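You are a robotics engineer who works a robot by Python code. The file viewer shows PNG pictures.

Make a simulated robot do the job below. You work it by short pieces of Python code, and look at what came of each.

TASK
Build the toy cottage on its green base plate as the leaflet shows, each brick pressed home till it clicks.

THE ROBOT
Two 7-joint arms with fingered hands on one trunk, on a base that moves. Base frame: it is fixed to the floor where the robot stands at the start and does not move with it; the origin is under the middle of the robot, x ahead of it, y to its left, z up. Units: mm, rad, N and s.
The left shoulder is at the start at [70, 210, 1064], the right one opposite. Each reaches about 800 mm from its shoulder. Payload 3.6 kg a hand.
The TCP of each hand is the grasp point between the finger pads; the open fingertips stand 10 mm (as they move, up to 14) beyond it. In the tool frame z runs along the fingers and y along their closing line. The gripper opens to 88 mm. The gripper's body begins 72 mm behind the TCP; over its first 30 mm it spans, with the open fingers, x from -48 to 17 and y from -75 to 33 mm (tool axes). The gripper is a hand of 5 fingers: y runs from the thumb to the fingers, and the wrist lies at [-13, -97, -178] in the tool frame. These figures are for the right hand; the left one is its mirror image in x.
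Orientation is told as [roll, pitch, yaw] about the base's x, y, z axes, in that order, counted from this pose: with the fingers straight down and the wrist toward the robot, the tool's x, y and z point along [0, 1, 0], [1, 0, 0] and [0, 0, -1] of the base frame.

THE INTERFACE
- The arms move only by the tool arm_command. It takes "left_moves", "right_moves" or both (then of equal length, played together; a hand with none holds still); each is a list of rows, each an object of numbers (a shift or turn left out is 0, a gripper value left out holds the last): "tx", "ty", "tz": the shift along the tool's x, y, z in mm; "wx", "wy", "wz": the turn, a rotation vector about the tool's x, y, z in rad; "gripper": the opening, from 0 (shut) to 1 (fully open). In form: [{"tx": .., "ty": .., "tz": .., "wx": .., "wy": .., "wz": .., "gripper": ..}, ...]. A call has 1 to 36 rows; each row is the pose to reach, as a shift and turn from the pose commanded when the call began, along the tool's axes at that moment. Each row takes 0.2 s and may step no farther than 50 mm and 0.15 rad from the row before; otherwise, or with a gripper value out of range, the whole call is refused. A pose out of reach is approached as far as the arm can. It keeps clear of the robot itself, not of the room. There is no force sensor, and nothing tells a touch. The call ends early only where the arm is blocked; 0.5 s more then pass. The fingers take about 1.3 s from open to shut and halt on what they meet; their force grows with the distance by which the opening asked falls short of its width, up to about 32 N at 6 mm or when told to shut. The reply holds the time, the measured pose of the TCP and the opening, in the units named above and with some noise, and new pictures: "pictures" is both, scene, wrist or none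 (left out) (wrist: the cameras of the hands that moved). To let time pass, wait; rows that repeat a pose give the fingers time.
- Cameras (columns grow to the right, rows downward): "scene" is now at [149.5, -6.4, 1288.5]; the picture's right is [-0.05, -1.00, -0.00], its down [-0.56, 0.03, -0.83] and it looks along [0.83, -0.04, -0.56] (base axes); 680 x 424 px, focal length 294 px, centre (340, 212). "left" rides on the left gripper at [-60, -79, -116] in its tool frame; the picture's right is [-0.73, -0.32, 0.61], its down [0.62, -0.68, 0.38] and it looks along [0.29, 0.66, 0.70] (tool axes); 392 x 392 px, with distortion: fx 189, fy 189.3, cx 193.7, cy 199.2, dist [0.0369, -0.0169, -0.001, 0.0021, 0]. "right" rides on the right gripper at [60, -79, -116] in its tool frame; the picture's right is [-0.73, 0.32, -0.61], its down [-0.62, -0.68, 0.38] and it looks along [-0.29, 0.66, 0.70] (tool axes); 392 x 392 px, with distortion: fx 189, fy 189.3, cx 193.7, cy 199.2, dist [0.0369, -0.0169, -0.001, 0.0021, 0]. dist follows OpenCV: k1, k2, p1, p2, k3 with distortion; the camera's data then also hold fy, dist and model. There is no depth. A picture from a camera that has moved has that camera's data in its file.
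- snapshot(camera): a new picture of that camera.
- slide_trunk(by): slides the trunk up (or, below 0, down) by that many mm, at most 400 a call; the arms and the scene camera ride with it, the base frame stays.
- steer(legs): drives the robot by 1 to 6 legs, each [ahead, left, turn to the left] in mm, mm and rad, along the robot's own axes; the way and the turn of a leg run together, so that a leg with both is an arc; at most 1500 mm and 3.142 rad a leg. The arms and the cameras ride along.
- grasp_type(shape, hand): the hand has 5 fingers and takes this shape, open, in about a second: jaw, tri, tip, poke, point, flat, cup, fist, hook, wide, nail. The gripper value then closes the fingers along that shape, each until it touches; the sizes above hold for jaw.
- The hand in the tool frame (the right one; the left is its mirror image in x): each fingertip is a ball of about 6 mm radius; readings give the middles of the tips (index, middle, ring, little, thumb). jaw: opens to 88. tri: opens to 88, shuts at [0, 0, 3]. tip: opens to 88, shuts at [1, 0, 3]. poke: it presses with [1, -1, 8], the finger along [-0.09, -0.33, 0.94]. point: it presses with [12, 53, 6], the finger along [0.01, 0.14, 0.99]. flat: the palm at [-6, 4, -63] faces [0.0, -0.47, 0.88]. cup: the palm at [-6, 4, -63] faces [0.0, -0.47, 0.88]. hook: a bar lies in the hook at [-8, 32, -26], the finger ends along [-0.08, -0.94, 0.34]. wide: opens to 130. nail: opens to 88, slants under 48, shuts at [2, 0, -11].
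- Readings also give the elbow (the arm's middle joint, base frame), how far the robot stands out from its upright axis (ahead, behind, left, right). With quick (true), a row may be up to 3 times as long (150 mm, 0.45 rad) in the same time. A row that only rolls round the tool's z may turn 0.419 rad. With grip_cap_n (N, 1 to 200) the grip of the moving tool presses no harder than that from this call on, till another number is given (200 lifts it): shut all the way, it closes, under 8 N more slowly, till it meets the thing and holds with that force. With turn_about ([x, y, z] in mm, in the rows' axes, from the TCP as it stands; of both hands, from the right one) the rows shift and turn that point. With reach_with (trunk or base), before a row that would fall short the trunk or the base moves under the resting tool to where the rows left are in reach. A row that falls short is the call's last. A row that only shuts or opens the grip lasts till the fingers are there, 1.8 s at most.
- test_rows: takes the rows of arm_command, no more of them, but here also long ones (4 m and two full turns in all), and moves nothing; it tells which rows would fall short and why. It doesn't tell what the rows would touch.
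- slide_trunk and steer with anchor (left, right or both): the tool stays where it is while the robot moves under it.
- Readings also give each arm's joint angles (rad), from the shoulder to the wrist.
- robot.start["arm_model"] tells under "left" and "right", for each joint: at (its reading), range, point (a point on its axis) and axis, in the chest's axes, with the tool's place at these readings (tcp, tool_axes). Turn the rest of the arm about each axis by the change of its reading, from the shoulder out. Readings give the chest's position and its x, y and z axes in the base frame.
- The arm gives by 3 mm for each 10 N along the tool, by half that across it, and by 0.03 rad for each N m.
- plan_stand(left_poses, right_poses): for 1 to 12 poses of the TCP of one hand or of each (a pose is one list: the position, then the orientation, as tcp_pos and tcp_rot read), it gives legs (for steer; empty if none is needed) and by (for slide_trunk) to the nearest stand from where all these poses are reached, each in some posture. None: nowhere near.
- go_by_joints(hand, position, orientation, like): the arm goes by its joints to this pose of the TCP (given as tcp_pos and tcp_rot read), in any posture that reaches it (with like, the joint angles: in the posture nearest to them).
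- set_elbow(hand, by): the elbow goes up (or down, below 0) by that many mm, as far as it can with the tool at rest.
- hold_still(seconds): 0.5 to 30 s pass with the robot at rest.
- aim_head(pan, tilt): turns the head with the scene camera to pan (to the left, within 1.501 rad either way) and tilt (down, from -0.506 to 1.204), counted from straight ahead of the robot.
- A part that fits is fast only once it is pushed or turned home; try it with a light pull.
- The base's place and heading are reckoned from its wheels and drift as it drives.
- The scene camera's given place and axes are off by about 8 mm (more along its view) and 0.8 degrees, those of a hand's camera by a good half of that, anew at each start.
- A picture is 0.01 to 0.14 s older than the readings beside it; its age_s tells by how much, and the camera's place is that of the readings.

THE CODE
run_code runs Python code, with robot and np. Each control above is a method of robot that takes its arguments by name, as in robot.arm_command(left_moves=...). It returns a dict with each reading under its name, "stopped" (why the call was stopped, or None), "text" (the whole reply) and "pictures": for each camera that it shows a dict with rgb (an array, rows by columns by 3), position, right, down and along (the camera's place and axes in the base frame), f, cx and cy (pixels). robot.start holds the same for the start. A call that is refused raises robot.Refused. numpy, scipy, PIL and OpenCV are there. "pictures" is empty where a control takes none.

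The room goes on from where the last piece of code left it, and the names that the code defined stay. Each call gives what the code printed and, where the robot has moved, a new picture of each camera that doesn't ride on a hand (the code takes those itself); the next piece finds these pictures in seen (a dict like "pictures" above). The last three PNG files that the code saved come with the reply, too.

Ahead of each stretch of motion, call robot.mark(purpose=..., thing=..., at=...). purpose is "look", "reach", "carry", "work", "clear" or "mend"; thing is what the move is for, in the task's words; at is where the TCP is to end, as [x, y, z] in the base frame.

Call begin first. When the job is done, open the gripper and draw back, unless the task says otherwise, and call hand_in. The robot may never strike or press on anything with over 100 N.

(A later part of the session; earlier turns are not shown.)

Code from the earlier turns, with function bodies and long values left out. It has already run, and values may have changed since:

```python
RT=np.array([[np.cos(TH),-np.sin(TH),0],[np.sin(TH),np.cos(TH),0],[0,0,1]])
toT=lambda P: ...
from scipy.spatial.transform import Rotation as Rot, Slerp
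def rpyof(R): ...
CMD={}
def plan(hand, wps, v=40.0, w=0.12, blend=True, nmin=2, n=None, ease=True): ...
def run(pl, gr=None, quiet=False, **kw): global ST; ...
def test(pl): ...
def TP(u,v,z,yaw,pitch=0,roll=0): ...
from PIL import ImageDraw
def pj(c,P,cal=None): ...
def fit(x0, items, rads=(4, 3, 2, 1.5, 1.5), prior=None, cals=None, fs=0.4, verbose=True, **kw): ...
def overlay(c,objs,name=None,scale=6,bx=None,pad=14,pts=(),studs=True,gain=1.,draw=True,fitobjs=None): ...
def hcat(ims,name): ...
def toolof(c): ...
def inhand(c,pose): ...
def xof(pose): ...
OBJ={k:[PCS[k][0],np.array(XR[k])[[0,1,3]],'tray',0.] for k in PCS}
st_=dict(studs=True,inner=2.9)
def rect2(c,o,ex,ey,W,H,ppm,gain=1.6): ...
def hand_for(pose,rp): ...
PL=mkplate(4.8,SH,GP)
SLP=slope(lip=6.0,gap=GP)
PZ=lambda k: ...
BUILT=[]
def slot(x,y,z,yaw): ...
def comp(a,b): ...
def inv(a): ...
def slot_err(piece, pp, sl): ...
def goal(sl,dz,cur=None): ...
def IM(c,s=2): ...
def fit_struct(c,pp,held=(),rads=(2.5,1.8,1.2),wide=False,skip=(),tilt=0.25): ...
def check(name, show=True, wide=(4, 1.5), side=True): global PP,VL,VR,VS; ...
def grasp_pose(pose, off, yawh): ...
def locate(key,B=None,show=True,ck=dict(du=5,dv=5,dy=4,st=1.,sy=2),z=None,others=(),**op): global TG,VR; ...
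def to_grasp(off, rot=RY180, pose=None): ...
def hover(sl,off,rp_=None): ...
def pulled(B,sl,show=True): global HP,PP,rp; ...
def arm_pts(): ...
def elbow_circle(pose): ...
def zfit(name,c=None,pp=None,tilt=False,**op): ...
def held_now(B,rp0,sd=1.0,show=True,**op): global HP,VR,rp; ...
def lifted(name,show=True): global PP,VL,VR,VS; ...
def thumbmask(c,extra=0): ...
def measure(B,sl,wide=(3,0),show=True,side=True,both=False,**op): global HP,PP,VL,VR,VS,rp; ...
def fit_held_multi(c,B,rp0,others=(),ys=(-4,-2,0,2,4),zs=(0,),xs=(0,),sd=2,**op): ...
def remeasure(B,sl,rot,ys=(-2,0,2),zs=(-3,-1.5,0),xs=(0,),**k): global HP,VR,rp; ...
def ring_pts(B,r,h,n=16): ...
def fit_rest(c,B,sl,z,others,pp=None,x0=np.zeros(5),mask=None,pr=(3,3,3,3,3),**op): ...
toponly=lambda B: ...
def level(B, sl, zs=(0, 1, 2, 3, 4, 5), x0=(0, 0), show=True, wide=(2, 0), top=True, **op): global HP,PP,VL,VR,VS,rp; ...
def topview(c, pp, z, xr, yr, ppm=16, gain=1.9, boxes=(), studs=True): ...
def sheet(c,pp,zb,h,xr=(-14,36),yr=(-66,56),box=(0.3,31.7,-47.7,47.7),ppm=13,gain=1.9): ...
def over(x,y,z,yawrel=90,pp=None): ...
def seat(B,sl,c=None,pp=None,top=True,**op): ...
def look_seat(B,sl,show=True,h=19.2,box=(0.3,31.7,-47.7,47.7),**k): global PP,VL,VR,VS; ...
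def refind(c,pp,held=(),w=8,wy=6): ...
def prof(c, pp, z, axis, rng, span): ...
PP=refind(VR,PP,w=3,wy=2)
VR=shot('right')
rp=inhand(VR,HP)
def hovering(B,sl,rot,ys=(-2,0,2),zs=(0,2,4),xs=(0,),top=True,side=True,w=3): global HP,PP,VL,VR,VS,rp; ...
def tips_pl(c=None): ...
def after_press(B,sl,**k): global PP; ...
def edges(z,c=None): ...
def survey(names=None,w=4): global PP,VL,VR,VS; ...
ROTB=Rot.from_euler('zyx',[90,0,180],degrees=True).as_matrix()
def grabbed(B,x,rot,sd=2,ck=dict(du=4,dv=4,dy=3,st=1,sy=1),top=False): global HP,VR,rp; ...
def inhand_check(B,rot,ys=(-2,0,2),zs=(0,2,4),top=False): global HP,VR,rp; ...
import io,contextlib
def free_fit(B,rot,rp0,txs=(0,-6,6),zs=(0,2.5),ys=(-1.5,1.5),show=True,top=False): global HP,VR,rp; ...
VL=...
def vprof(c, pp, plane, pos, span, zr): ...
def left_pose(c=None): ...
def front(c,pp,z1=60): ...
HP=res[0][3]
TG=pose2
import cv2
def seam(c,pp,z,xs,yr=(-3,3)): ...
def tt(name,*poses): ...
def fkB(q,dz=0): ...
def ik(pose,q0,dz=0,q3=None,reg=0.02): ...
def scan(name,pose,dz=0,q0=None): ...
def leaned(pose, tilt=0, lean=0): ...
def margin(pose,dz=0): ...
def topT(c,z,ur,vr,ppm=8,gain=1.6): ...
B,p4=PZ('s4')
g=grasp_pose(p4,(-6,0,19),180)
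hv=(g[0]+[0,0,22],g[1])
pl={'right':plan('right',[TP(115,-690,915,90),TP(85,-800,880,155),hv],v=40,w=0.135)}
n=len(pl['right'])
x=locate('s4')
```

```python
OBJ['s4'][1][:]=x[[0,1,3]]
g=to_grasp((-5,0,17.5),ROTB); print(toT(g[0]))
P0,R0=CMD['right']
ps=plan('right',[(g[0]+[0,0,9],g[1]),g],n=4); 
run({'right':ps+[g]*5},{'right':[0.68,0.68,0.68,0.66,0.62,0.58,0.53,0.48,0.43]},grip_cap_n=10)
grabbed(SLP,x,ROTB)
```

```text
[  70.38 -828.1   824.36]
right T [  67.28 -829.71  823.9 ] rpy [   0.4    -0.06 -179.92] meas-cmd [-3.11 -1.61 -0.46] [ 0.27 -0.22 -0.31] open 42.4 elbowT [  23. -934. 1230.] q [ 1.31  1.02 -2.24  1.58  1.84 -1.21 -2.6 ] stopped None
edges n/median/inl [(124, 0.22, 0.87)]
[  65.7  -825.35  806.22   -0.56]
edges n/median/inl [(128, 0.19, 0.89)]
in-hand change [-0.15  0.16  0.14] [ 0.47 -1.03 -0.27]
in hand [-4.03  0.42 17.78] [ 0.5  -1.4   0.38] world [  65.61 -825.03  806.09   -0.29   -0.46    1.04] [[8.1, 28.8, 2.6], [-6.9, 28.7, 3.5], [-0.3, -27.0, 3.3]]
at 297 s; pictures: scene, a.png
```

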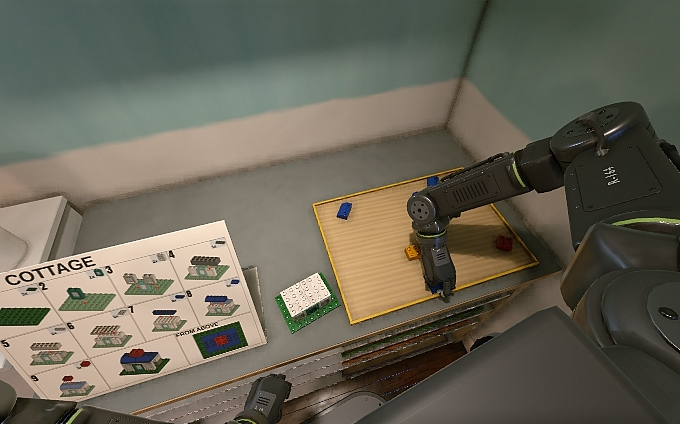

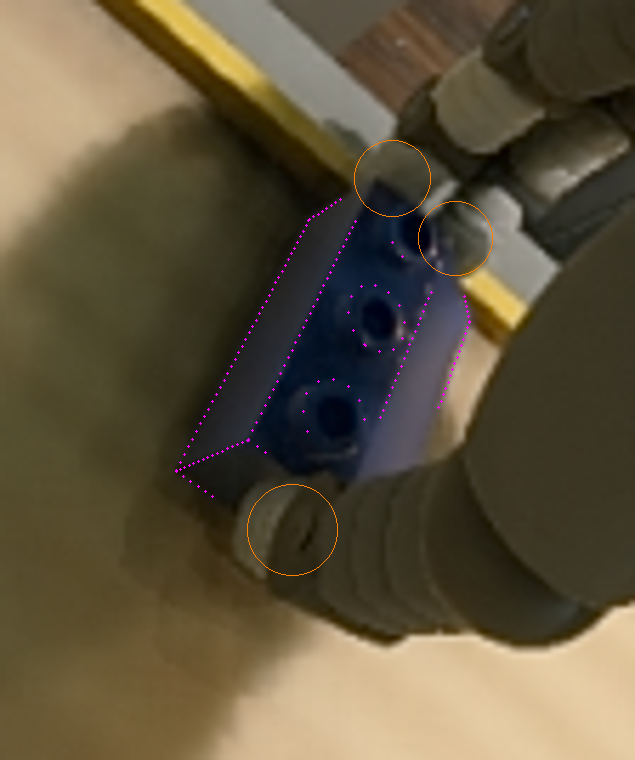

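```python
slS1=slot(16,-24,44.8,-90); slS2=slot(16,24,44.8,-90); slS3=slot(-16,-24,44.8,90); slS4=slot(-16,24,44.8,90); slR=slot(0,0,64,0)
rp=(rp[0],ROTB)
P0,R0=CMD['right']; off=np.array([2.4,1.8,0.8])@RT.T
h=hover(slS1,(0,0,10)); h=(h[0]+off,h[1]); h2=(h[0]+[0,0,16]+RT@[0,-20,0],h[1]); print(toT(h[0]),np.degrees(rpyof(RT.T@h[1])))
mid=TP(95,-740,885,150)
pl={'right':plan('right',[(P0+[0,0,28],R0),mid,h2,h],v=30,w=0.11)}; print(len(pl['right']))
r_=test(pl)
if 'every row is in reach' in r_['text']:
    robot.mark(purpose='carry',thing='blue slope brick',at=hover(slS1,(0,0,3.5))[0].round(1).tolist())
    run(pl); e,w_=hovering(SLP,slS1,ROTB,ys=(-1,1),zs=(0,2),top=False)
```

```text
[ 141.19 -543.18  879.49] [  0.02  -0.14 102.44]
16
every row is in reach
right fingertips at the last pose, as now bent (base frame): [[810.0, -435.0, 876.0], [819.0, -422.0, 876.0], [855.0, -430.0, 932.0], [861.0, -423.0, 937.0], [861.0, -459.0, 876.0]]
right T [ 140.22 -543.79  879.  ] rpy [ -0.57  -0.17 102.49] meas-cmd [-0.97 -0.61 -0.49] [ 0.16 -0.57  0.05] open 42.2 elbowT [  89. -851. 1245.] q [ 1.44  0.69 -2.19  1.76  2.   -0.4  -1.05] stopped None
4.0076 [-3.03 -0.94 17.07] [1.05 0.08 1.84]
4.0011 [-2.99 -1.01 16.99] [1.1  0.09 1.86]
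4.0011 [-2.99 -1.01 16.99] [1.09 0.09 1.87]
3.9579 [-2.91 -1.17 16.83] [1.2  0.09 1.91]
plate [ 122.09 -523.33  807.13   12.42   -0.01    0.01] | arm [-1.14 -0.9   0.17] [[8.2, 28.2, 2.4], [-8.8, 28.2, 2.8], [0.4, -27.0, 2.2]]
PIECE-SLOT shift [ 0.08 -1.23 11.34] turn [-0.79 -0.51 -1.79]
at 301 s; pictures: scene, a.png
```

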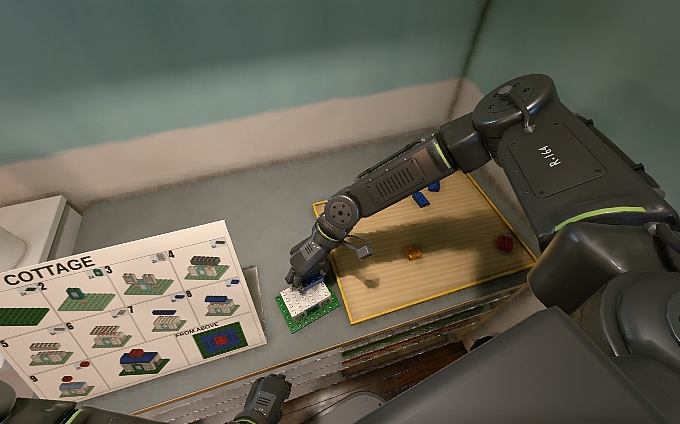

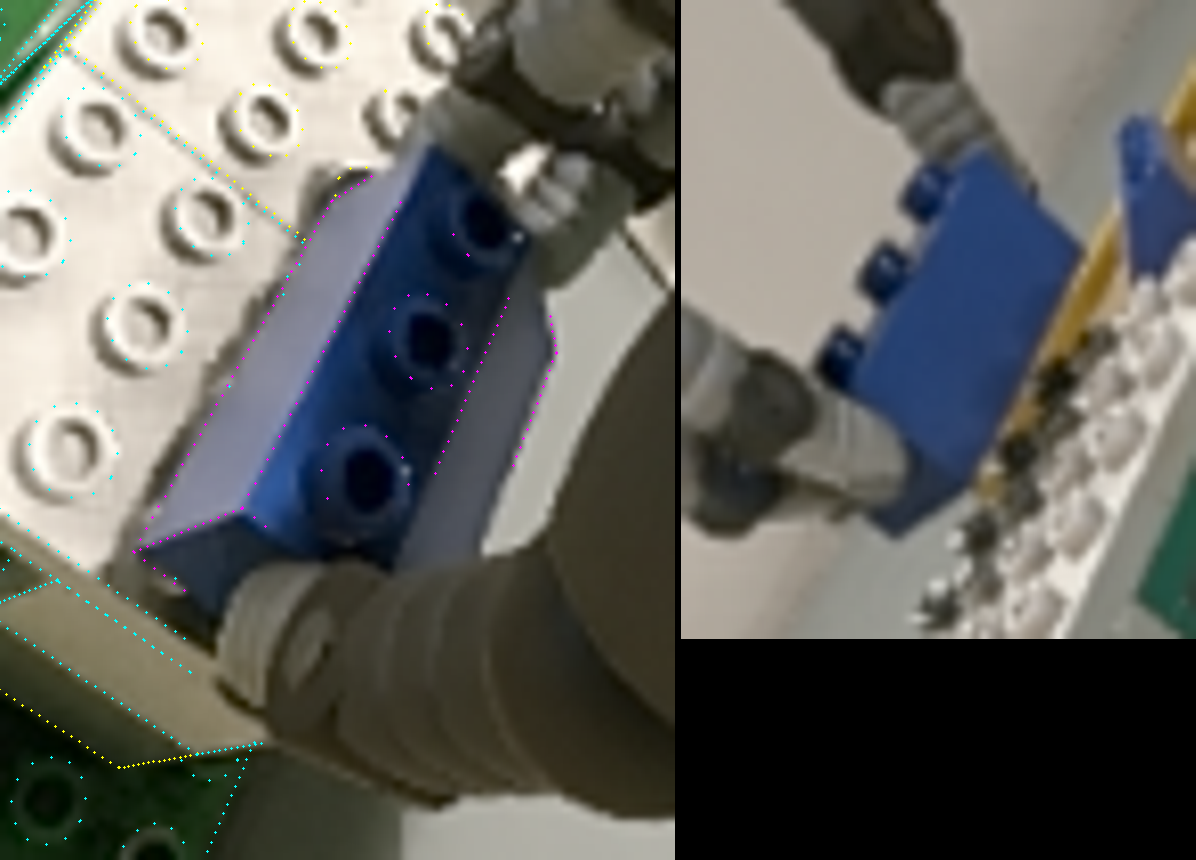

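```python
def rmask(cl,cr):
    # right fingers as seen by the left camera
    P,R=toolof(cr); m=np.zeros(cl['rgb'].shape[:2],np.uint8); tp=np.array(cr['tips'])
    for i in (0,1,4):
        s=1 if i<4 else -1; a=tp[i]; pts=[a,a+[0,s*5,-14],a+[0,s*12,-35],a+[0,s*10,-60]]
        for k in range(3):
            for t in np.linspace(0,1,8):
                w=P+R@(pts[k]*(1-t)+pts[k+1]*t); uv=pj(cl,w[None])[0]; d=np.linalg.norm(w-np.array(cl['position']))
                cv2.circle(m,(int(round(uv[0])),int(round(uv[1]))),int(np.ceil((7+2*k)*200/d)),1,-1)
    return m>0
def both(B,sl,hp=None,lev=False,show=True,fingers=True,ppl=None):
    global HP,rp,PLv
    hp=hp or HP; VL['mask0']=VL.get('mask0',VL['mask']); VL['mask']=VL['mask0']|(rmask(VL,VR) if fingers else False); VL['m2']=VL['mask']
    with contextlib.redirect_stdout(io.StringIO()):
        PLv=ppl or fit_struct(VL,refind(VL,PP,[(B,hp)],w=4,wy=2),[(B,hp)],tilt=1.0)
    e0,w0=slot_err(hp,PP,sl); mk=lambda x,pp:comp(pp,(sl[0]+x[:3],Rot.from_rotvec(x[3:],degrees=True).as_matrix()@sl[1]))
    oth=lambda pp:[(b,comp(pp,s_)) for b,s_,_ in BUILT if s_ is not sl]
    x0=np.r_[e0,w0]; 
    x=fit(x0,lambda x:[(VR,B,mk(x,PP),oth(PP),dict(st_,mask=VR['m2'])),(VL,B,mk(x,PLv),oth(PLv),dict(st_,mask=VL['mask']))],rads=(2.,1.5,1.2,1.2),prior=lambda x:0.35*np.r_[(x[:3]-x0[:3])/3,(x[3:5]/0.05 if lev else (x[3:5]-x0[3:5])/3),(x[5]-x0[5])/3],verbose=False)
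    print('BOTH shift',x[:3],'turn',x[3:],'sd',fit.sd,'left plate',xof(PLv)); HP=mk(x,PP); rp=inhand(VR,HP); print('in hand',rp[0])
    if show: hcat([overlay(VR,[(B,HP),(PL,PP)]+oth(PP),None,760,gain=1.5,pad=14,fitobjs=[(B,HP)]),overlay(VL,[(B,mk(x,PLv)),(PL,PLv)]+oth(PLv),None,760,gain=1.4,pad=22,fitobjs=[(B,mk(x,PLv))])],'a.png')
    return x
xb=both(SLP,slS1)
```

```text
BOTH shift [ 0.26 -0.65 10.97] turn [-0.3  -0.41 -1.53] sd [0.06 0.11 0.06 0.18 0.19 0.17] left plate [ 122.46 -523.31  806.25   12.43   -0.43   -0.39]
in hand [-3.2  -0.35 17.45]
at 301 s; pictures: a.png
```

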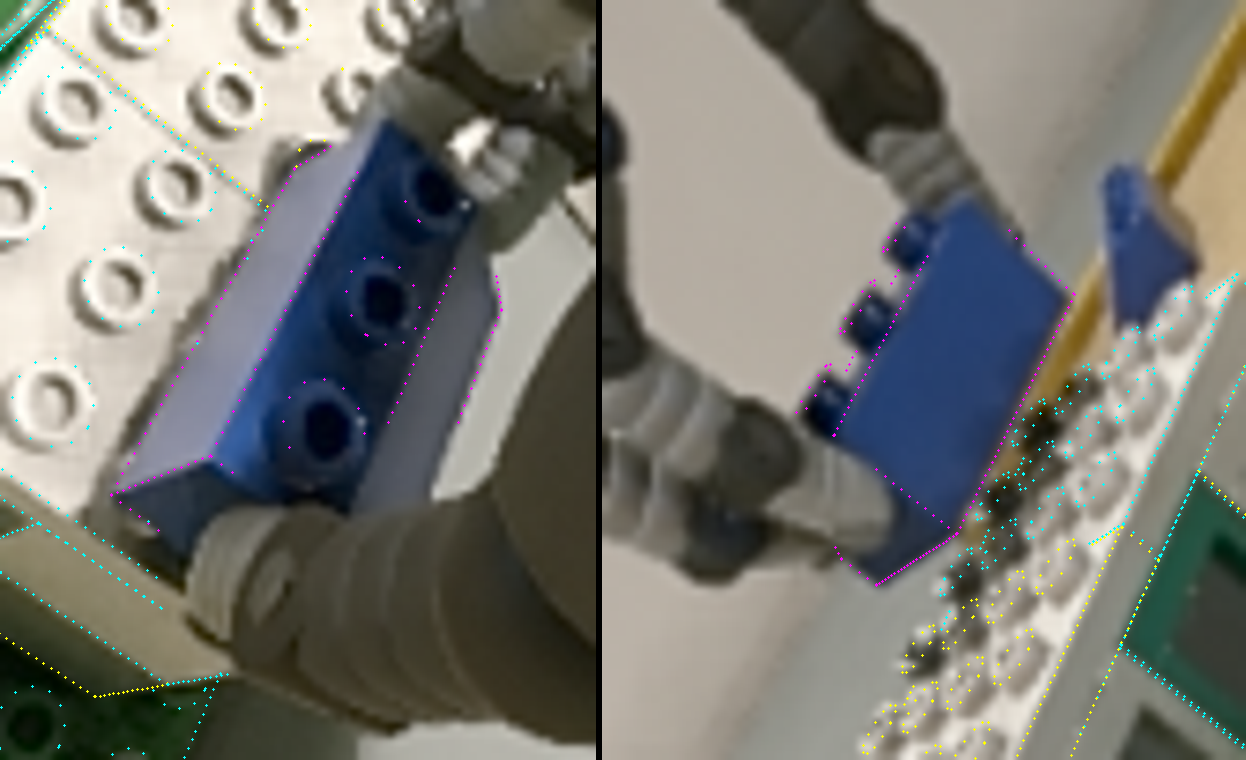

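```python
g=goal(slS1,3.6)
run({'right':plan('right',[(g[0]+[0,0,3],g[1]),g],n=3)})
e,w_=hovering(SLP,slS1,None,ys=(0,),zs=(0,),top=False); xb=both(SLP,slS1)
```

```text
right T [ 139.03 -544.45  872.6 ] rpy [  0.11  -0.57 103.69] meas-cmd [-1.89 -1.73  0.46] [ 0.2  -0.27 -0.28] open 42.2 elbowT [  90. -848. 1234.] q [ 1.4   0.69 -2.15  1.73  2.03 -0.43 -1.11] stopped None
4.4603 [-2.6  -1.78 16.13] [ 0.62  0.25 -0.1 ]
plate [ 122.91 -523.23  806.2    12.62   -0.02   -0.01] | arm [-1.29 -1.42  0.55] [[8.2, 28.2, 2.4], [-8.8, 28.2, 2.8], [0.4, -27.0, 2.2]]
PIECE-SLOT shift [-0.96 -1.44  5.61] turn [-0.54  0.47 -0.43]
BOTH shift [-0.69 -0.06  4.87] turn [1.18 0.52 0.46] sd [0.06 0.13 0.06 0.22 0.21 0.18] left plate [ 122.34 -523.    806.11   12.75   -0.01   -0.13]
in hand [-2.9  -0.42 16.89]
at 302 s; pictures: scene, a.png
```

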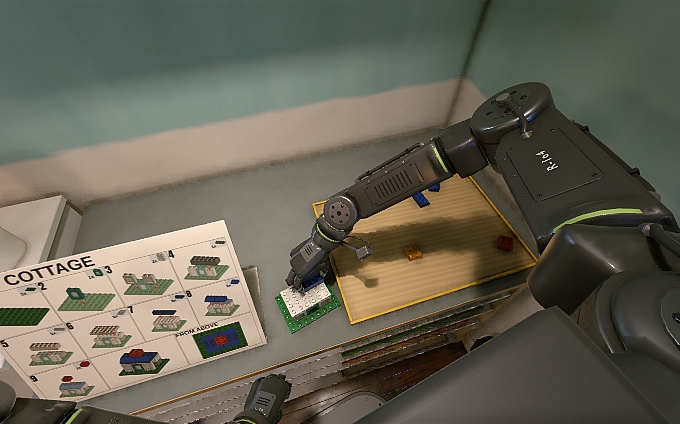

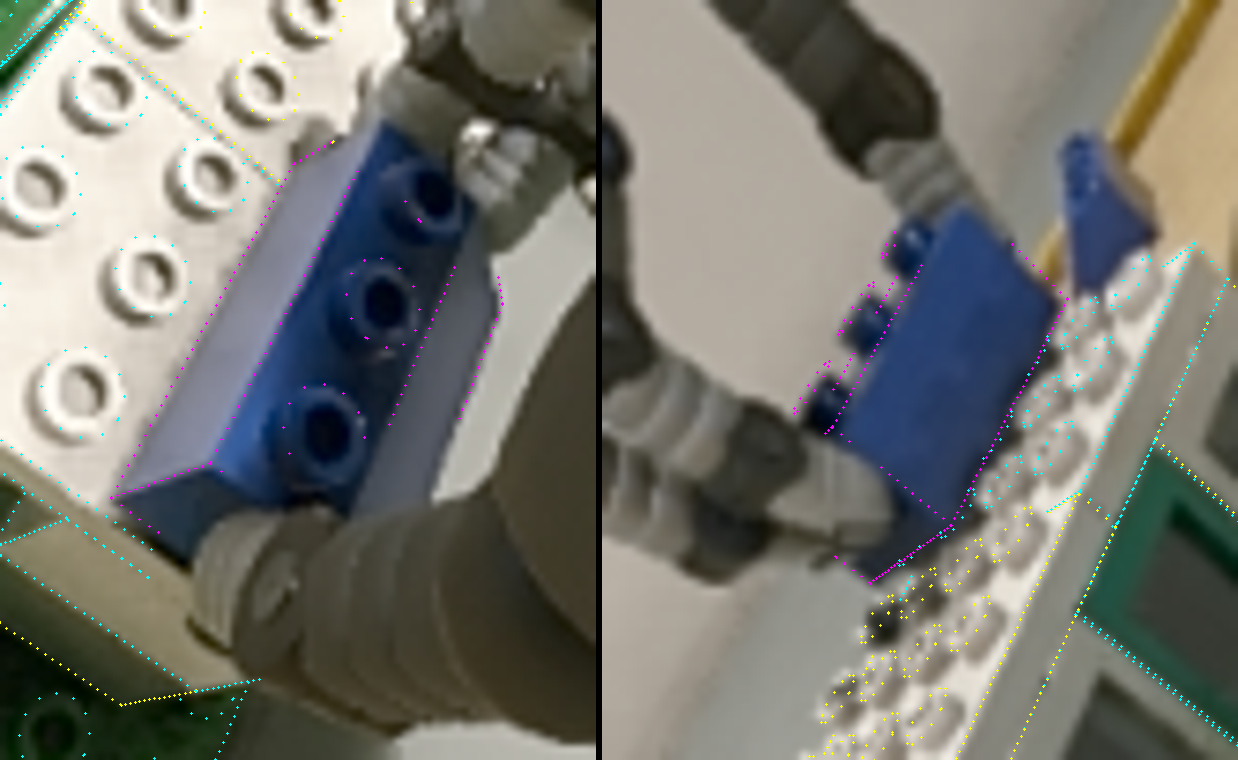

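```python
res=level(SLP,slS1,zs=(3,3.5,4,4.5,5,5.5),top=False,show=False)
res=level(SLP,slS1,zs=(3,3.5,4,4.5,5,5.5),top=True,show=False)
pl_=PLv
def facex(c,pp,x,yr,zr,ppm=14,gain=1.3,marks=()):
    o=pp[0]+pp[1]@np.array([x,yr[1],zr[1]]); im=rect2(c,o,-pp[1][:,1],-pp[1][:,2],yr[1]-yr[0],zr[1]-zr[0],ppm,gain); D=ImageDraw.Draw(im)
    for y0,y1,z0,z1 in marks:
        for y in np.arange(y0,y1+.01,1.):
            for z in (z0,z1): D.ellipse([(yr[1]-y)*ppm-1,(zr[1]-z)*ppm-1,(yr[1]-y)*ppm+1,(zr[1]-z)*ppm+1],fill=(255,0,255))
        for z in np.arange(z0,z1+.01,1.):
            for y in (y0,y1): D.ellipse([(yr[1]-y)*ppm-1,(zr[1]-z)*ppm-1,(yr[1]-y)*ppm+1,(zr[1]-z)*ppm+1],fill=(255,0,255))
    return im
mk_=[(-47.7,-0.3,48.3,67.5)]
hcat([facex(VL,pl_,0.3,(-56,8),(36,78),ppm=11,marks=mk_),facex(VR,PP,0.3,(-56,8),(36,78),ppm=11,marks=mk_)],'a.png')
```

```text
z 3 xy [0.42 0.76] yaw 0.00 score 4.473
z 3.5 xy [0.18 0.38] yaw -0.01 score 4.449
z 4 xy [-0.08  0.01] yaw -0.04 score 4.451
z 4.5 xy [-0.32 -0.35] yaw -0.07 score 4.456
z 5 xy [-0.56 -0.71] yaw -0.09 score 4.466
z 5.5 xy [-0.79 -1.05] yaw -0.05 score 4.476
plate [ 122.92 -523.23  806.2    12.62   -0.03    0.  ] arm [-1.29 -1.42  0.55] in hand [-2.78 -1.4  16.25] [[8.2, 28.2, 2.4], [-8.8, 28.2, 2.8], [0.4, -27.0, 2.2]]
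z 3 xy [0.42 0.78] yaw 0.01 score 3.553
z 3.5 xy [0.19 0.42] yaw 0.00 score 3.531
z 4 xy [-0.05  0.06] yaw 0.05 score 3.533
z 4.5 xy [-0.28 -0.31] yaw 0.04 score 3.538
z 5 xy [-0.51 -0.66] yaw 0.12 score 3.534
z 5.5 xy [-0.75 -1.04] yaw 0.08 score 3.523
plate [ 122.91 -523.23  806.21   12.61   -0.02   -0.  ] arm [-1.29 -1.42  0.55] in hand [-4.03  0.38 18.76] [[8.2, 28.2, 2.4], [-8.8, 28.2, 2.8], [0.4, -27.0, 2.2]]
at 302 s; pictures: a.png
```

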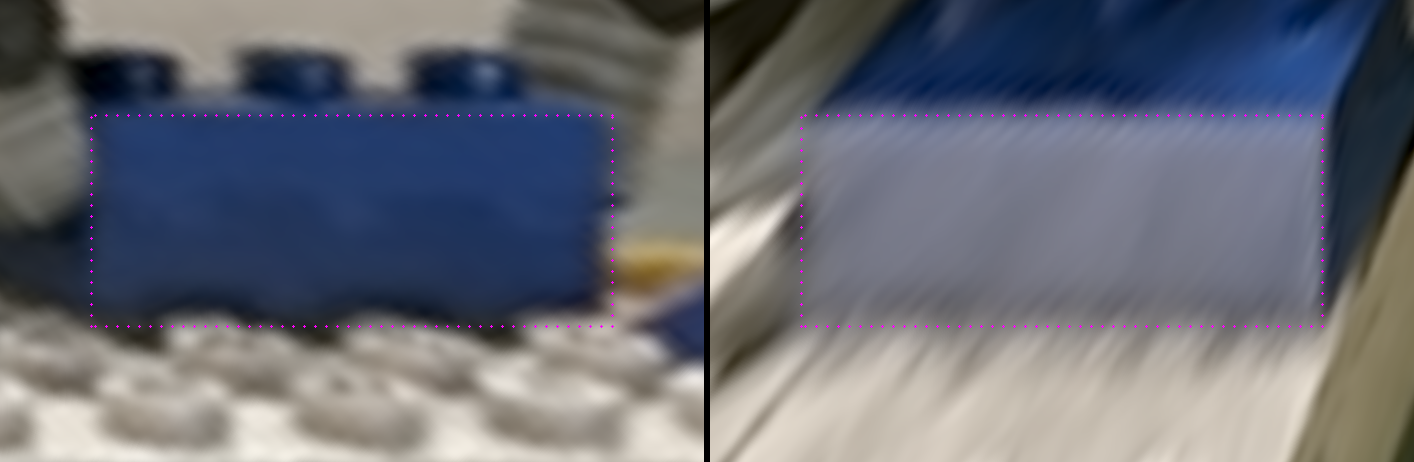

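```python
P0,R0=CMD['right']; dn=np.array([0,0,-1.])
robot.mark(purpose='work',thing='blue slope brick',at=(P0+dn*2).round(1).tolist())
offs=CMD['right'][0]-toolof(VR)[0]; print(offs@RT)
def press_pose(x,y,z,back=True,a=25):
    # index (back row) or middle finger (front row) and thumb on the line x, either side of y
    s=1 if back else -1; p,R=over(x+s*3.3,y-1.2,z+3,90-s*a); return p+offs,R
hp_=press_pose(13.5,-24,81)
ps=[(P0+dn*2.5,R0),(P0+dn*5,R0),(P0+dn*5,R0),(P0+dn*2,R0),(P0,R0)]
gs=[0.43,0.43,0.43,0.62,0.66]
CMD['right']=(P0,R0); tail=plan('right',[(P0+[0,0,19],R0),hp_],n=7)
print([round(float(p[2]-P0[2]),1) for p,_ in tail])
tail=[(P0+[0,0,9],R0)]; sl_=Slerp([0,1],Rot.from_matrix([R0,hp_[1]]))
for t,dz in ((0.05,17),(0.3,20),(0.55,20),(0.8,19),(1,None)):
    p=P0+(hp_[0]-P0)*t; 
    if dz: p[2]=max(P0[2]+dz,hp_[0][2])
    tail.append((p,sl_(t).as_matrix()))
print([round(float(p[2]-P0[2]),1) for p,_ in tail])
run({'right':ps+tail},{'right':gs+[0.66,0.66,0.5,0.3,0.15,0.05]},grip_cap_n=10)
x=after_press(SLP,slS1,top=False)
```

```text
[ 0.69  1.11 -0.64]
[12.6, 17.2, 18.4, 18.2, 17.9, 17.6, 17.4]
[9.0, 17.4, 20.0, 20.0, 19.0, 17.4]
right T [ 146.05 -545.52  889.3 ] rpy [-0.46 -0.52 77.45] meas-cmd [ 0.58 -2.47 -0.28] [ 0.4  -0.56 -0.16] open 8.0 elbowT [  73. -874. 1237.] q [ 1.38  0.79 -2.12  1.93  0.98 -0.35  0.22] stopped None
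plate [ 121.66 -523.59  806.02   12.65   -0.06   -0.05] arm [-0.28 -2.45 -0.18]
SEAT dz 2.65 tilt x -0.11 y -0.20 sd [0.16 0.16 0.24] corners [(-1, 1, 2.6), (1, 1, 2.7), (-1, -1, 2.6), (1, -1, 2.8)]
SEAT dz 2.65 tilt x -0.11 y -0.20 sd [0.16 0.16 0.24] corners [(-1, 1, 2.6), (1, 1, 2.7), (-1, -1, 2.6), (1, -1, 2.8)]
tcp [ 17.43 -26.4   83.44] tips [[14.5, -15.5, 81.3], [28.1, -21.0, 80.9], [33.1, -41.3, 130.5], [13.6, -34.2, 82.1]]
at 305 s; pictures: scene, a.png
```

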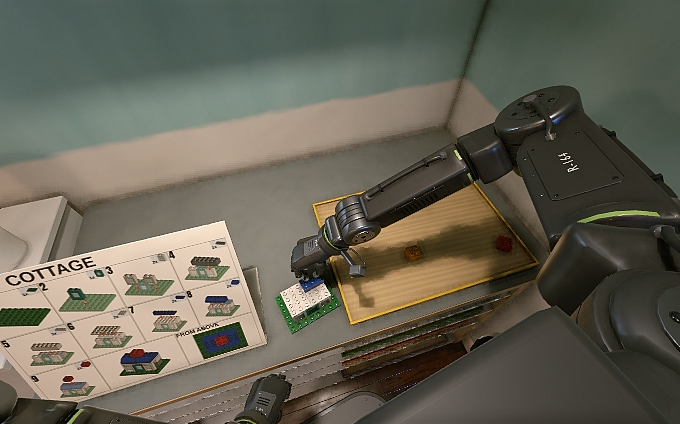

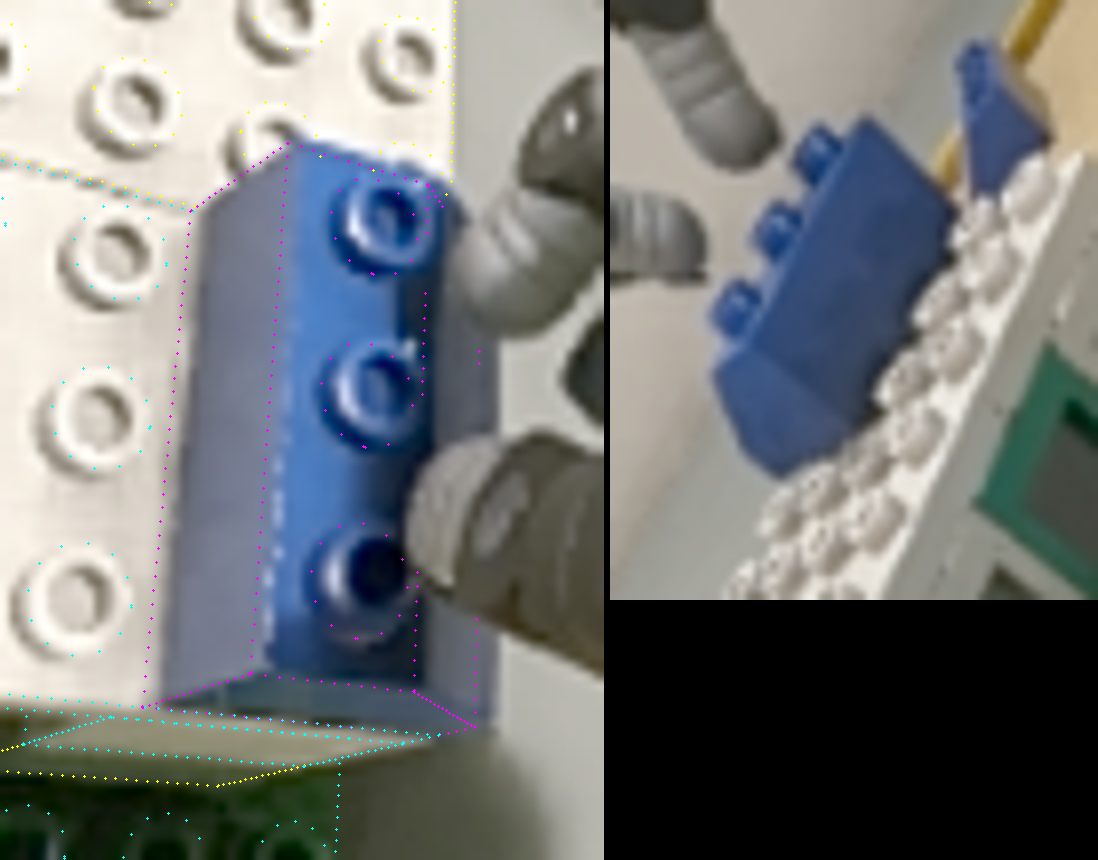

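```python
P0,R0=CMD['right']; d=PP[1]@np.array([-0.3,0.9,0.])
robot.mark(purpose='work',thing='blue slope brick',at=(P0+d+dn*11.7).round(1).tolist())
run({'right':[(P0+d+dn*z,R0) for z in (4,8,13,19,24)]},{'right':0.05},grip_cap_n=200)
x=after_press(SLP,slS1,top=False)
```

```text
right T [ 144.09 -542.8   878.8 ] rpy [-0.57 -0.46 77.51] meas-cmd [-0.9  -0.56 13.22] [ 0.32 -0.66 -0.1 ] open 5.5 elbowT [  75. -870. 1228.] q [ 1.35  0.77 -2.12  1.89  0.98 -0.33  0.21] stopped None
plate [ 120.51 -522.55  806.33   12.84    0.16    0.03] arm [-1.21 -0.08 13.98]
SEAT dz -0.20 tilt x -0.08 y -0.16 sd [0.16 0.17 0.24] corners [(-1, 1, -0.3), (1, 1, -0.2), (-1, -1, -0.2), (1, -1, -0.1)]
SEAT dz -0.20 tilt x -0.08 y -0.16 sd [0.16 0.17 0.24] corners [(-1, 1, -0.3), (1, 1, -0.2), (-1, -1, -0.2), (1, -1, -0.1)]
tcp [ 17.9  -23.86  74.04] tips [[14.8, -15.2, 71.3], [27.8, -20.0, 72.1], [33.4, -38.6, 121.2], [14.3, -30.8, 72.1]]
at 306 s; pictures: scene, a.png
```

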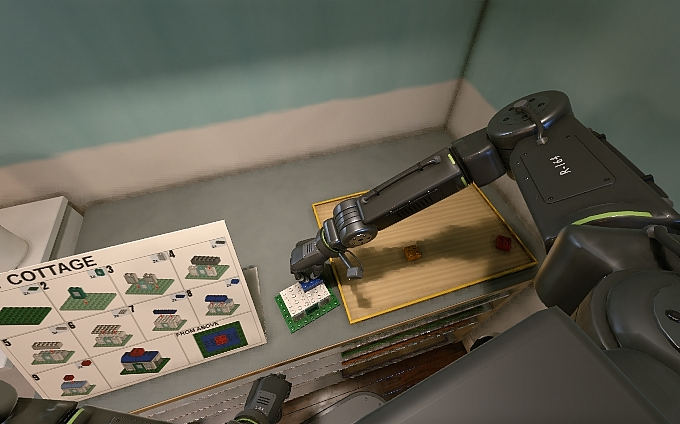

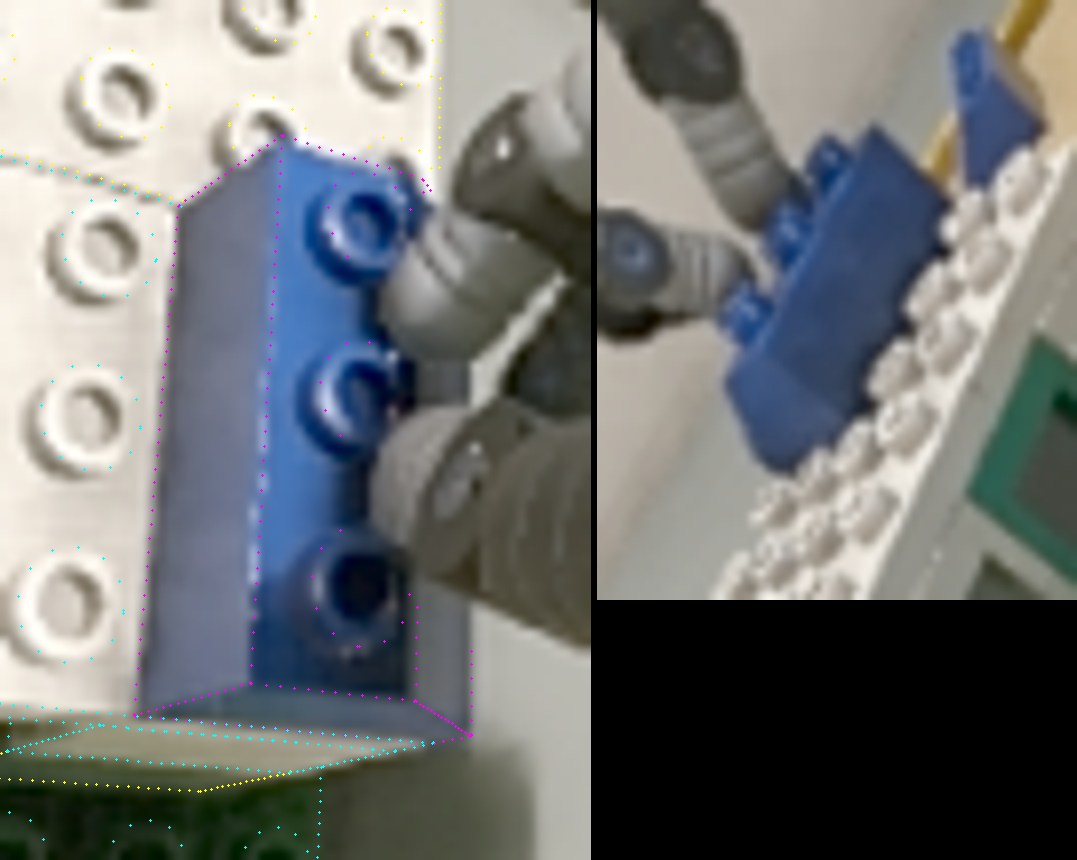

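```python
BUILT.append((SLP,slS1,'slope1'))
def slope_grip(rot0,y,z,tilt):
    rot=Rot.from_rotvec([-tilt,0,0],degrees=True).as_matrix()@rot0; return np.array([0,0.5,3.])-rot@np.array([0,y,z]),rot
GO,GR=slope_grip(ROTB,1.2,11.6,6)
B,p2=PZ('s2'); g=hand_for(p2,(GO,GR)); print(toT(g[0]),np.degrees(rpyof(RT.T@g[1])))
ip=inv(p2); 
for t in ([7,28,3],[-7,28,3],[0,-27,3]): print(ip[0]+ip[1]@(g[0]+g[1]@np.array(t,float)))
hv=(g[0]+[0,0,26],g[1]); P0,R0=CMD['right']
lift=[(P0+[0,0,10],R0),(P0+[0,0,26],R0)]
pl={'right':plan('right',[(P0+[0,0,42],R0),TP(230,-740,895,40),(hv[0]+[0,0,12],hv[1]),hv],v=36,w=0.12)}; print(len(pl['right']),[ (p-P0).round(1).tolist() for p,_ in pl['right'][:3]])
r_=test(pl)
```

```text
[ 308.73 -919.07  820.7 ] [0.   6.   6.06]
[-27.35  -5.8    8.73]
[-27.35   8.2    8.73]
[27.35  1.2  14.47]
15 [[-0.0, 0.0, 18.4], [13.7, -5.8, 36.1], [39.9, -16.8, 39.5]]
every row is in reach
right fingertips at the last pose, as now bent (base frame): [[1219.0, -590.0, 842.0], [1230.0, -598.0, 842.0], [1235.0, -615.0, 893.0], [1242.0, -621.0, 898.0], [1215.0, -606.0, 844.0]]
at 306 s; pictures: scene
```

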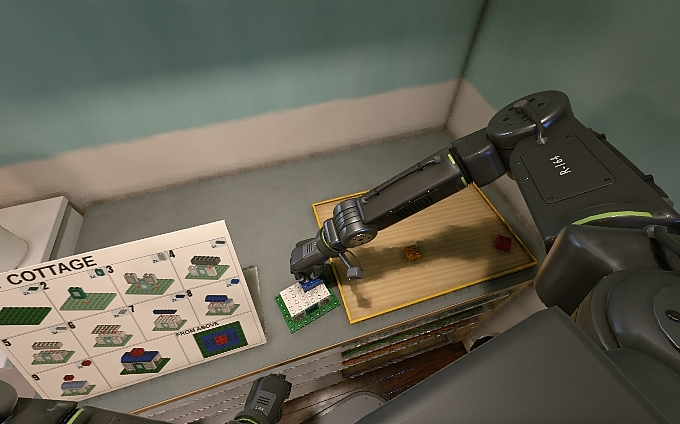

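```python
def lift_then(hand,lifts,wps,**k):
    P0,R0=CMD[hand]; ls=[(P0+[0,0,z],R0) for z in lifts]; CMD[hand]=ls[-1]
    try: rest=plan(hand,wps,**k)
    finally: CMD[hand]=(P0,R0)
    return {hand:ls+rest}
pl=lift_then('right',(13,29),[(P0+[0,0,40]+RT@[8,-12,0],R0),TP(230,-740,895,40),(hv[0]+[0,0,12],hv[1]),hv],v=38,w=0.12); n=len(pl['right']); print(n)
robot.mark(purpose='reach',thing='blue slope brick',at=g[0].round(1).tolist())
run(pl,{'right':[0.05,0.05]+list(np.clip(np.linspace(0.1,1.0,n-2),0,0.68))})
x=locate('s2'); print(np.array(VR['tips'])[[0,1,4]])
```

```text
15
right T [ 308.28 -920.63  845.7 ] rpy [0.63 5.79 5.89] meas-cmd [-0.45 -1.56 -1.  ] [ 0.65 -0.15 -0.23] open 60.6 elbowT [   7. -942. 1226.] q [ 1.22  1.08 -2.    1.12  1.75 -0.29  0.05] stopped None
edges n/median/inl [(223, 0.16, 0.94)]
s2 found [ 307.63 -917.5   806.72 -174.89] sd [0.13 0.08 0.27 0.12] arm [-0.82 -1.48 -0.39]
in tool [ 2.52  4.43 39.98] rot [ 89.21   0.59 174.25]
[[  7.3  34.6   2.8]
 [ -7.1  35.    4.1]
 [  0.  -37.2   2.8]]
at 310 s; pictures: scene, a.png
```

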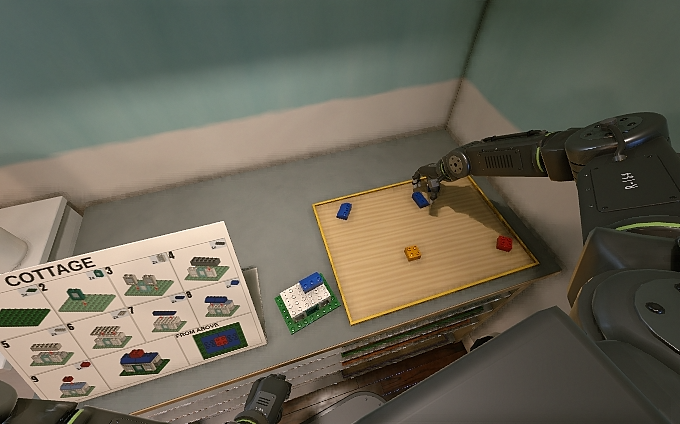

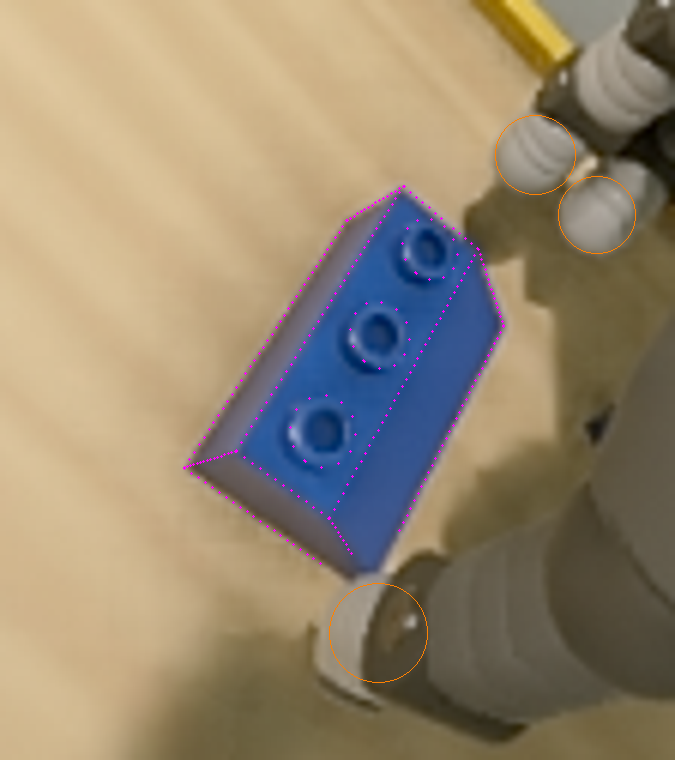

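```python
OBJ['s2'][1][:]=x[[0,1,3]]
g=to_grasp(GO,GR); print(toT(g[0]))
run({'right':plan('right',[(g[0]+[0,0,10],g[1]),g],n=4)},{'right':0.66})
x=locate('s2')
def contacts(pose=None,c=None):
    c=c or VR; ip=inv(pose or TG); P,R=toolof(c); tp=np.array(c['tips'])[[0,1,4]]; t=(P+tp@R.T)@ip[1].T+ip[0]; print('tips in piece',t.round(1).tolist()); return t
contacts()
```

```text
[ 308.77 -917.34  821.12]
right T [ 308.12 -919.5   819.1 ] rpy [-0.06  5.56  5.43] meas-cmd [-0.65 -2.16 -2.02] [ 0.59 -0.65  0.17] open 59.8 elbowT [  17. -931. 1209.] q [ 1.14  1.02 -1.98  1.04  1.77 -0.24  0.04] stopped None
edges n/median/inl [(165, 0.19, 0.89)]
s2 found [ 307.64 -917.76  805.93 -174.99] sd [0.15 0.1  0.27 0.14] arm [-1.14 -2.04 -1.78]
in tool [ 1.48  1.97 13.52] rot [ 89.63  -0.16 174.42]
tips in piece [[-33.3, -5.9, 7.9], [-34.3, 7.6, 7.2], [36.8, 1.3, 13.5]]
at 311 s; pictures: scene, a.png
```

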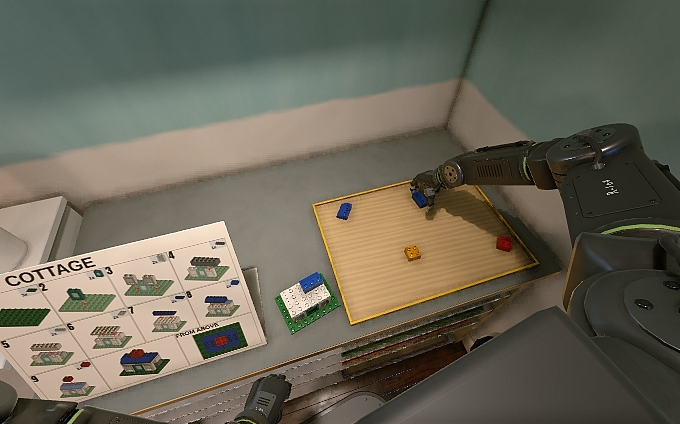

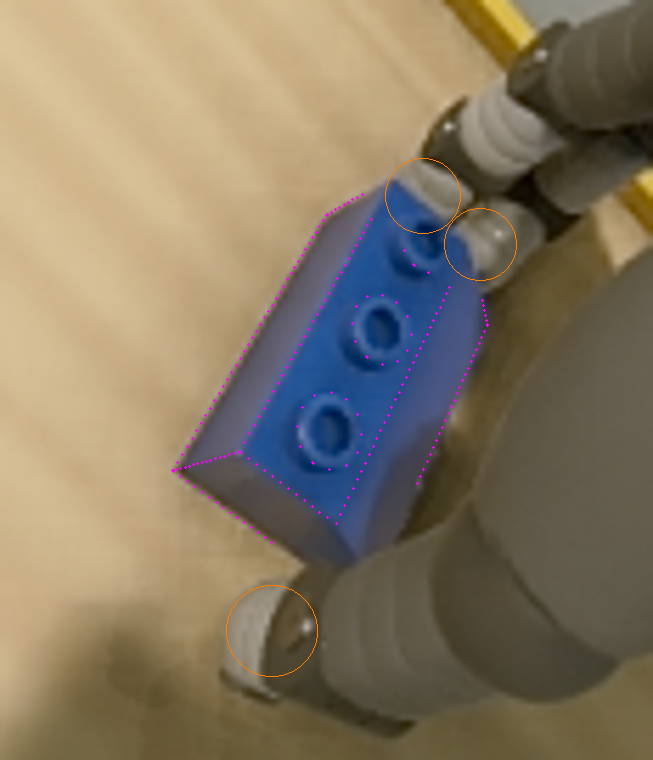

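```python
P0,R0=CMD['right']; g=leaned((P0+[0,0,1.7]+R0@[0,0.8,0],R0),tilt=1.5)
run({'right':[g]*5},{'right':[0.62,0.58,0.53,0.48,0.43]},grip_cap_n=9)
grabbed(SLP,x,GR); contacts(HP)
```

```text
right T [ 308.68 -919.07  820.  ] rpy [0.11 7.16 5.43] meas-cmd [-0.89 -1.8  -2.73] [ 0.75 -0.53  0.15] open 42.7 elbowT [  17. -930. 1206.] q [ 1.13  1.01 -1.95  1.01  1.81 -0.29 -0.01] stopped None
edges n/median/inl [(135, 0.17, 0.88)]
[ 308.21 -918.08  807.88 -173.79]
edges n/median/inl [(133, 0.14, 0.92)]
in-hand change [-0.05 -0.23  0.19] [1.22 0.04 0.32]
in hand [ 0.59  0.52 13.94] [ 0.03 -0.21 -0.53] world [ 307.77 -918.17  807.73 -174.11   -1.22   -0.01] [[6.9, 27.4, 3.0], [-7.4, 28.2, 3.2], [0.2, -28.3, 2.6]]
tips in piece [[-27.9, -6.0, 8.1], [-28.6, 8.3, 7.8], [27.5, 0.2, 14.3]]
at 313 s; pictures: scene, a.png
```

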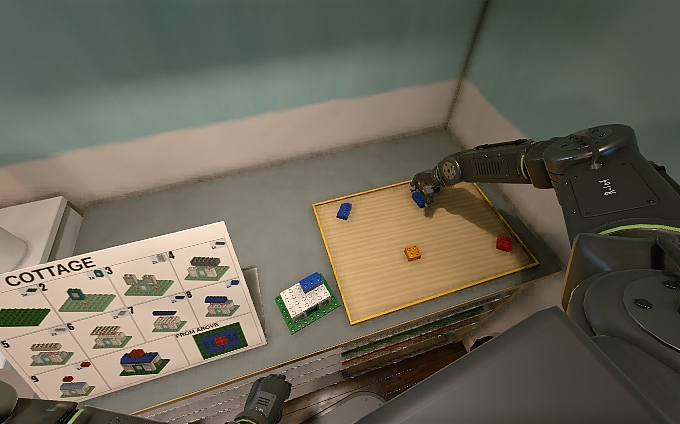

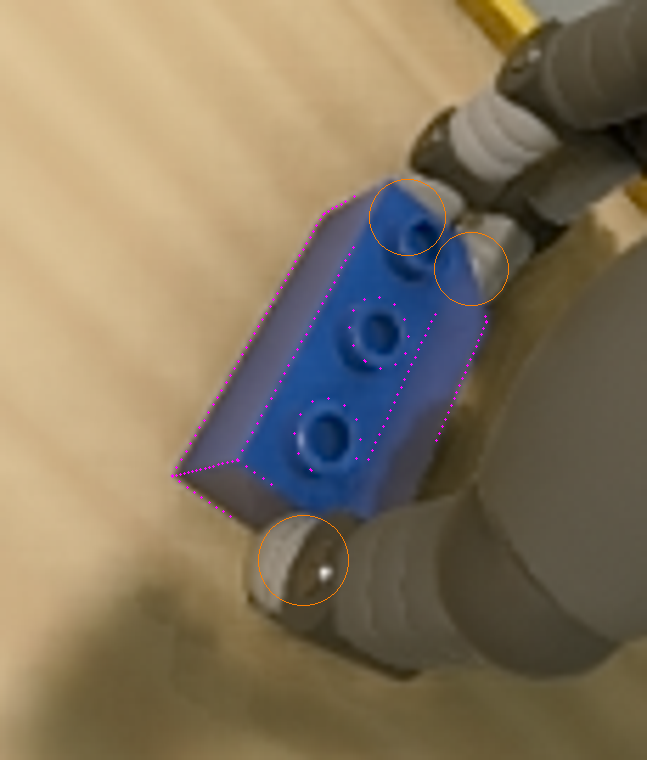

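```python
P0,R0=CMD['right']; off=np.array([1.0,1.2,0.5])@RT.T
h=hover(slS2,(0,1.0,18)); h=(h[0]+off,h[1]); h2=(h[0]+[0,0,20]+RT@[6,-6,0],h[1]); print(toT(h[0]),np.degrees(rpyof(RT.T@h[1])))
mid=TP(225,-690,905,62,pitch=7)
pl={'right':plan('right',[(P0+[0,0,34],R0),mid,h2,h],v=34,w=0.11)}; print(len(pl['right']),[toT(p).round().tolist() for p,_ in pl['right'][-6:]])
r_=test(pl)
if 'every row is in reach' in r_['text']:
    robot.mark(purpose='carry',thing='blue slope brick',at=hover(slS2,(0,0,12))[0].round(1).tolist())
    run(pl); e,w_=hovering(SLP,slS2,None,ys=(-1,1),zs=(0,2),top=False); xb=both(SLP,slS2); contacts(HP); tips_pl()
```

```text
[ 132.18 -492.37  883.52] [  0.31   5.95 102.32]
19 [[187.0, -605.0, 904.0], [174.0, -577.0, 904.0], [161.0, -549.0, 904.0], [148.0, -521.0, 903.0], [136.0, -497.0, 896.0], [132.0, -492.0, 884.0]]
every row is in reach
right fingertips at the last pose, as now bent (base frame): [[770.0, -404.0, 878.0], [778.0, -393.0, 878.0], [809.0, -397.0, 936.0], [814.0, -389.0, 941.0], [821.0, -430.0, 883.0]]
right T [ 131.5  -494.73  884.9 ] rpy [ -0.34   5.67 101.92] meas-cmd [-0.68 -2.37  1.38] [ 0.4  -0.58 -0.34] open 42.7 elbowT [ 101. -812. 1223.] q [ 1.35  0.57 -2.04  1.76  1.54 -0.55 -0.54] stopped None
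3.9061 [ 0.22  0.26 13.28] [ 0.33 -0.54  0.39]
3.9041 [ 0.26  0.21 13.21] [ 0.34 -0.54  0.4 ]
3.9030 [ 0.29  0.15 13.15] [ 0.39 -0.53  0.41]
3.3925 [ 0.11  0.17 13.75] [-2.45 -0.42 -0.5 ]
plate [ 121.46 -521.99  806.71   12.6     0.02   -0.01] | arm [-1.05 -1.79  1.61] [[6.9, 27.4, 3.0], [-6.8, 28.2, 3.1], [-1.1, -27.8, 2.9]]
PIECE-SLOT shift [-0.89  0.62 20.61] turn [-0.04 -1.1  -0.41]
BOTH shift [-0.64  1.08 20.09] turn [ 0.24 -1.16 -0.31] sd [0.05 0.11 0.06 0.18 0.18 0.16] left plate [ 123.57 -523.97  806.07   12.73   -0.36   -0.26]
in hand [-0.02  0.77 13.76]
tips in piece [[-27.6, -6.7, 8.0], [-28.3, 7.0, 7.7], [27.3, 1.1, 13.7]]
tcp [15.26 25.67 78.66] tips [[8.7, 52.7, 72.9], [22.4, 53.3, 72.8], [35.7, 28.5, 133.7], [16.1, -2.3, 78.5]]
at 318 s; pictures: scene, a.png
```

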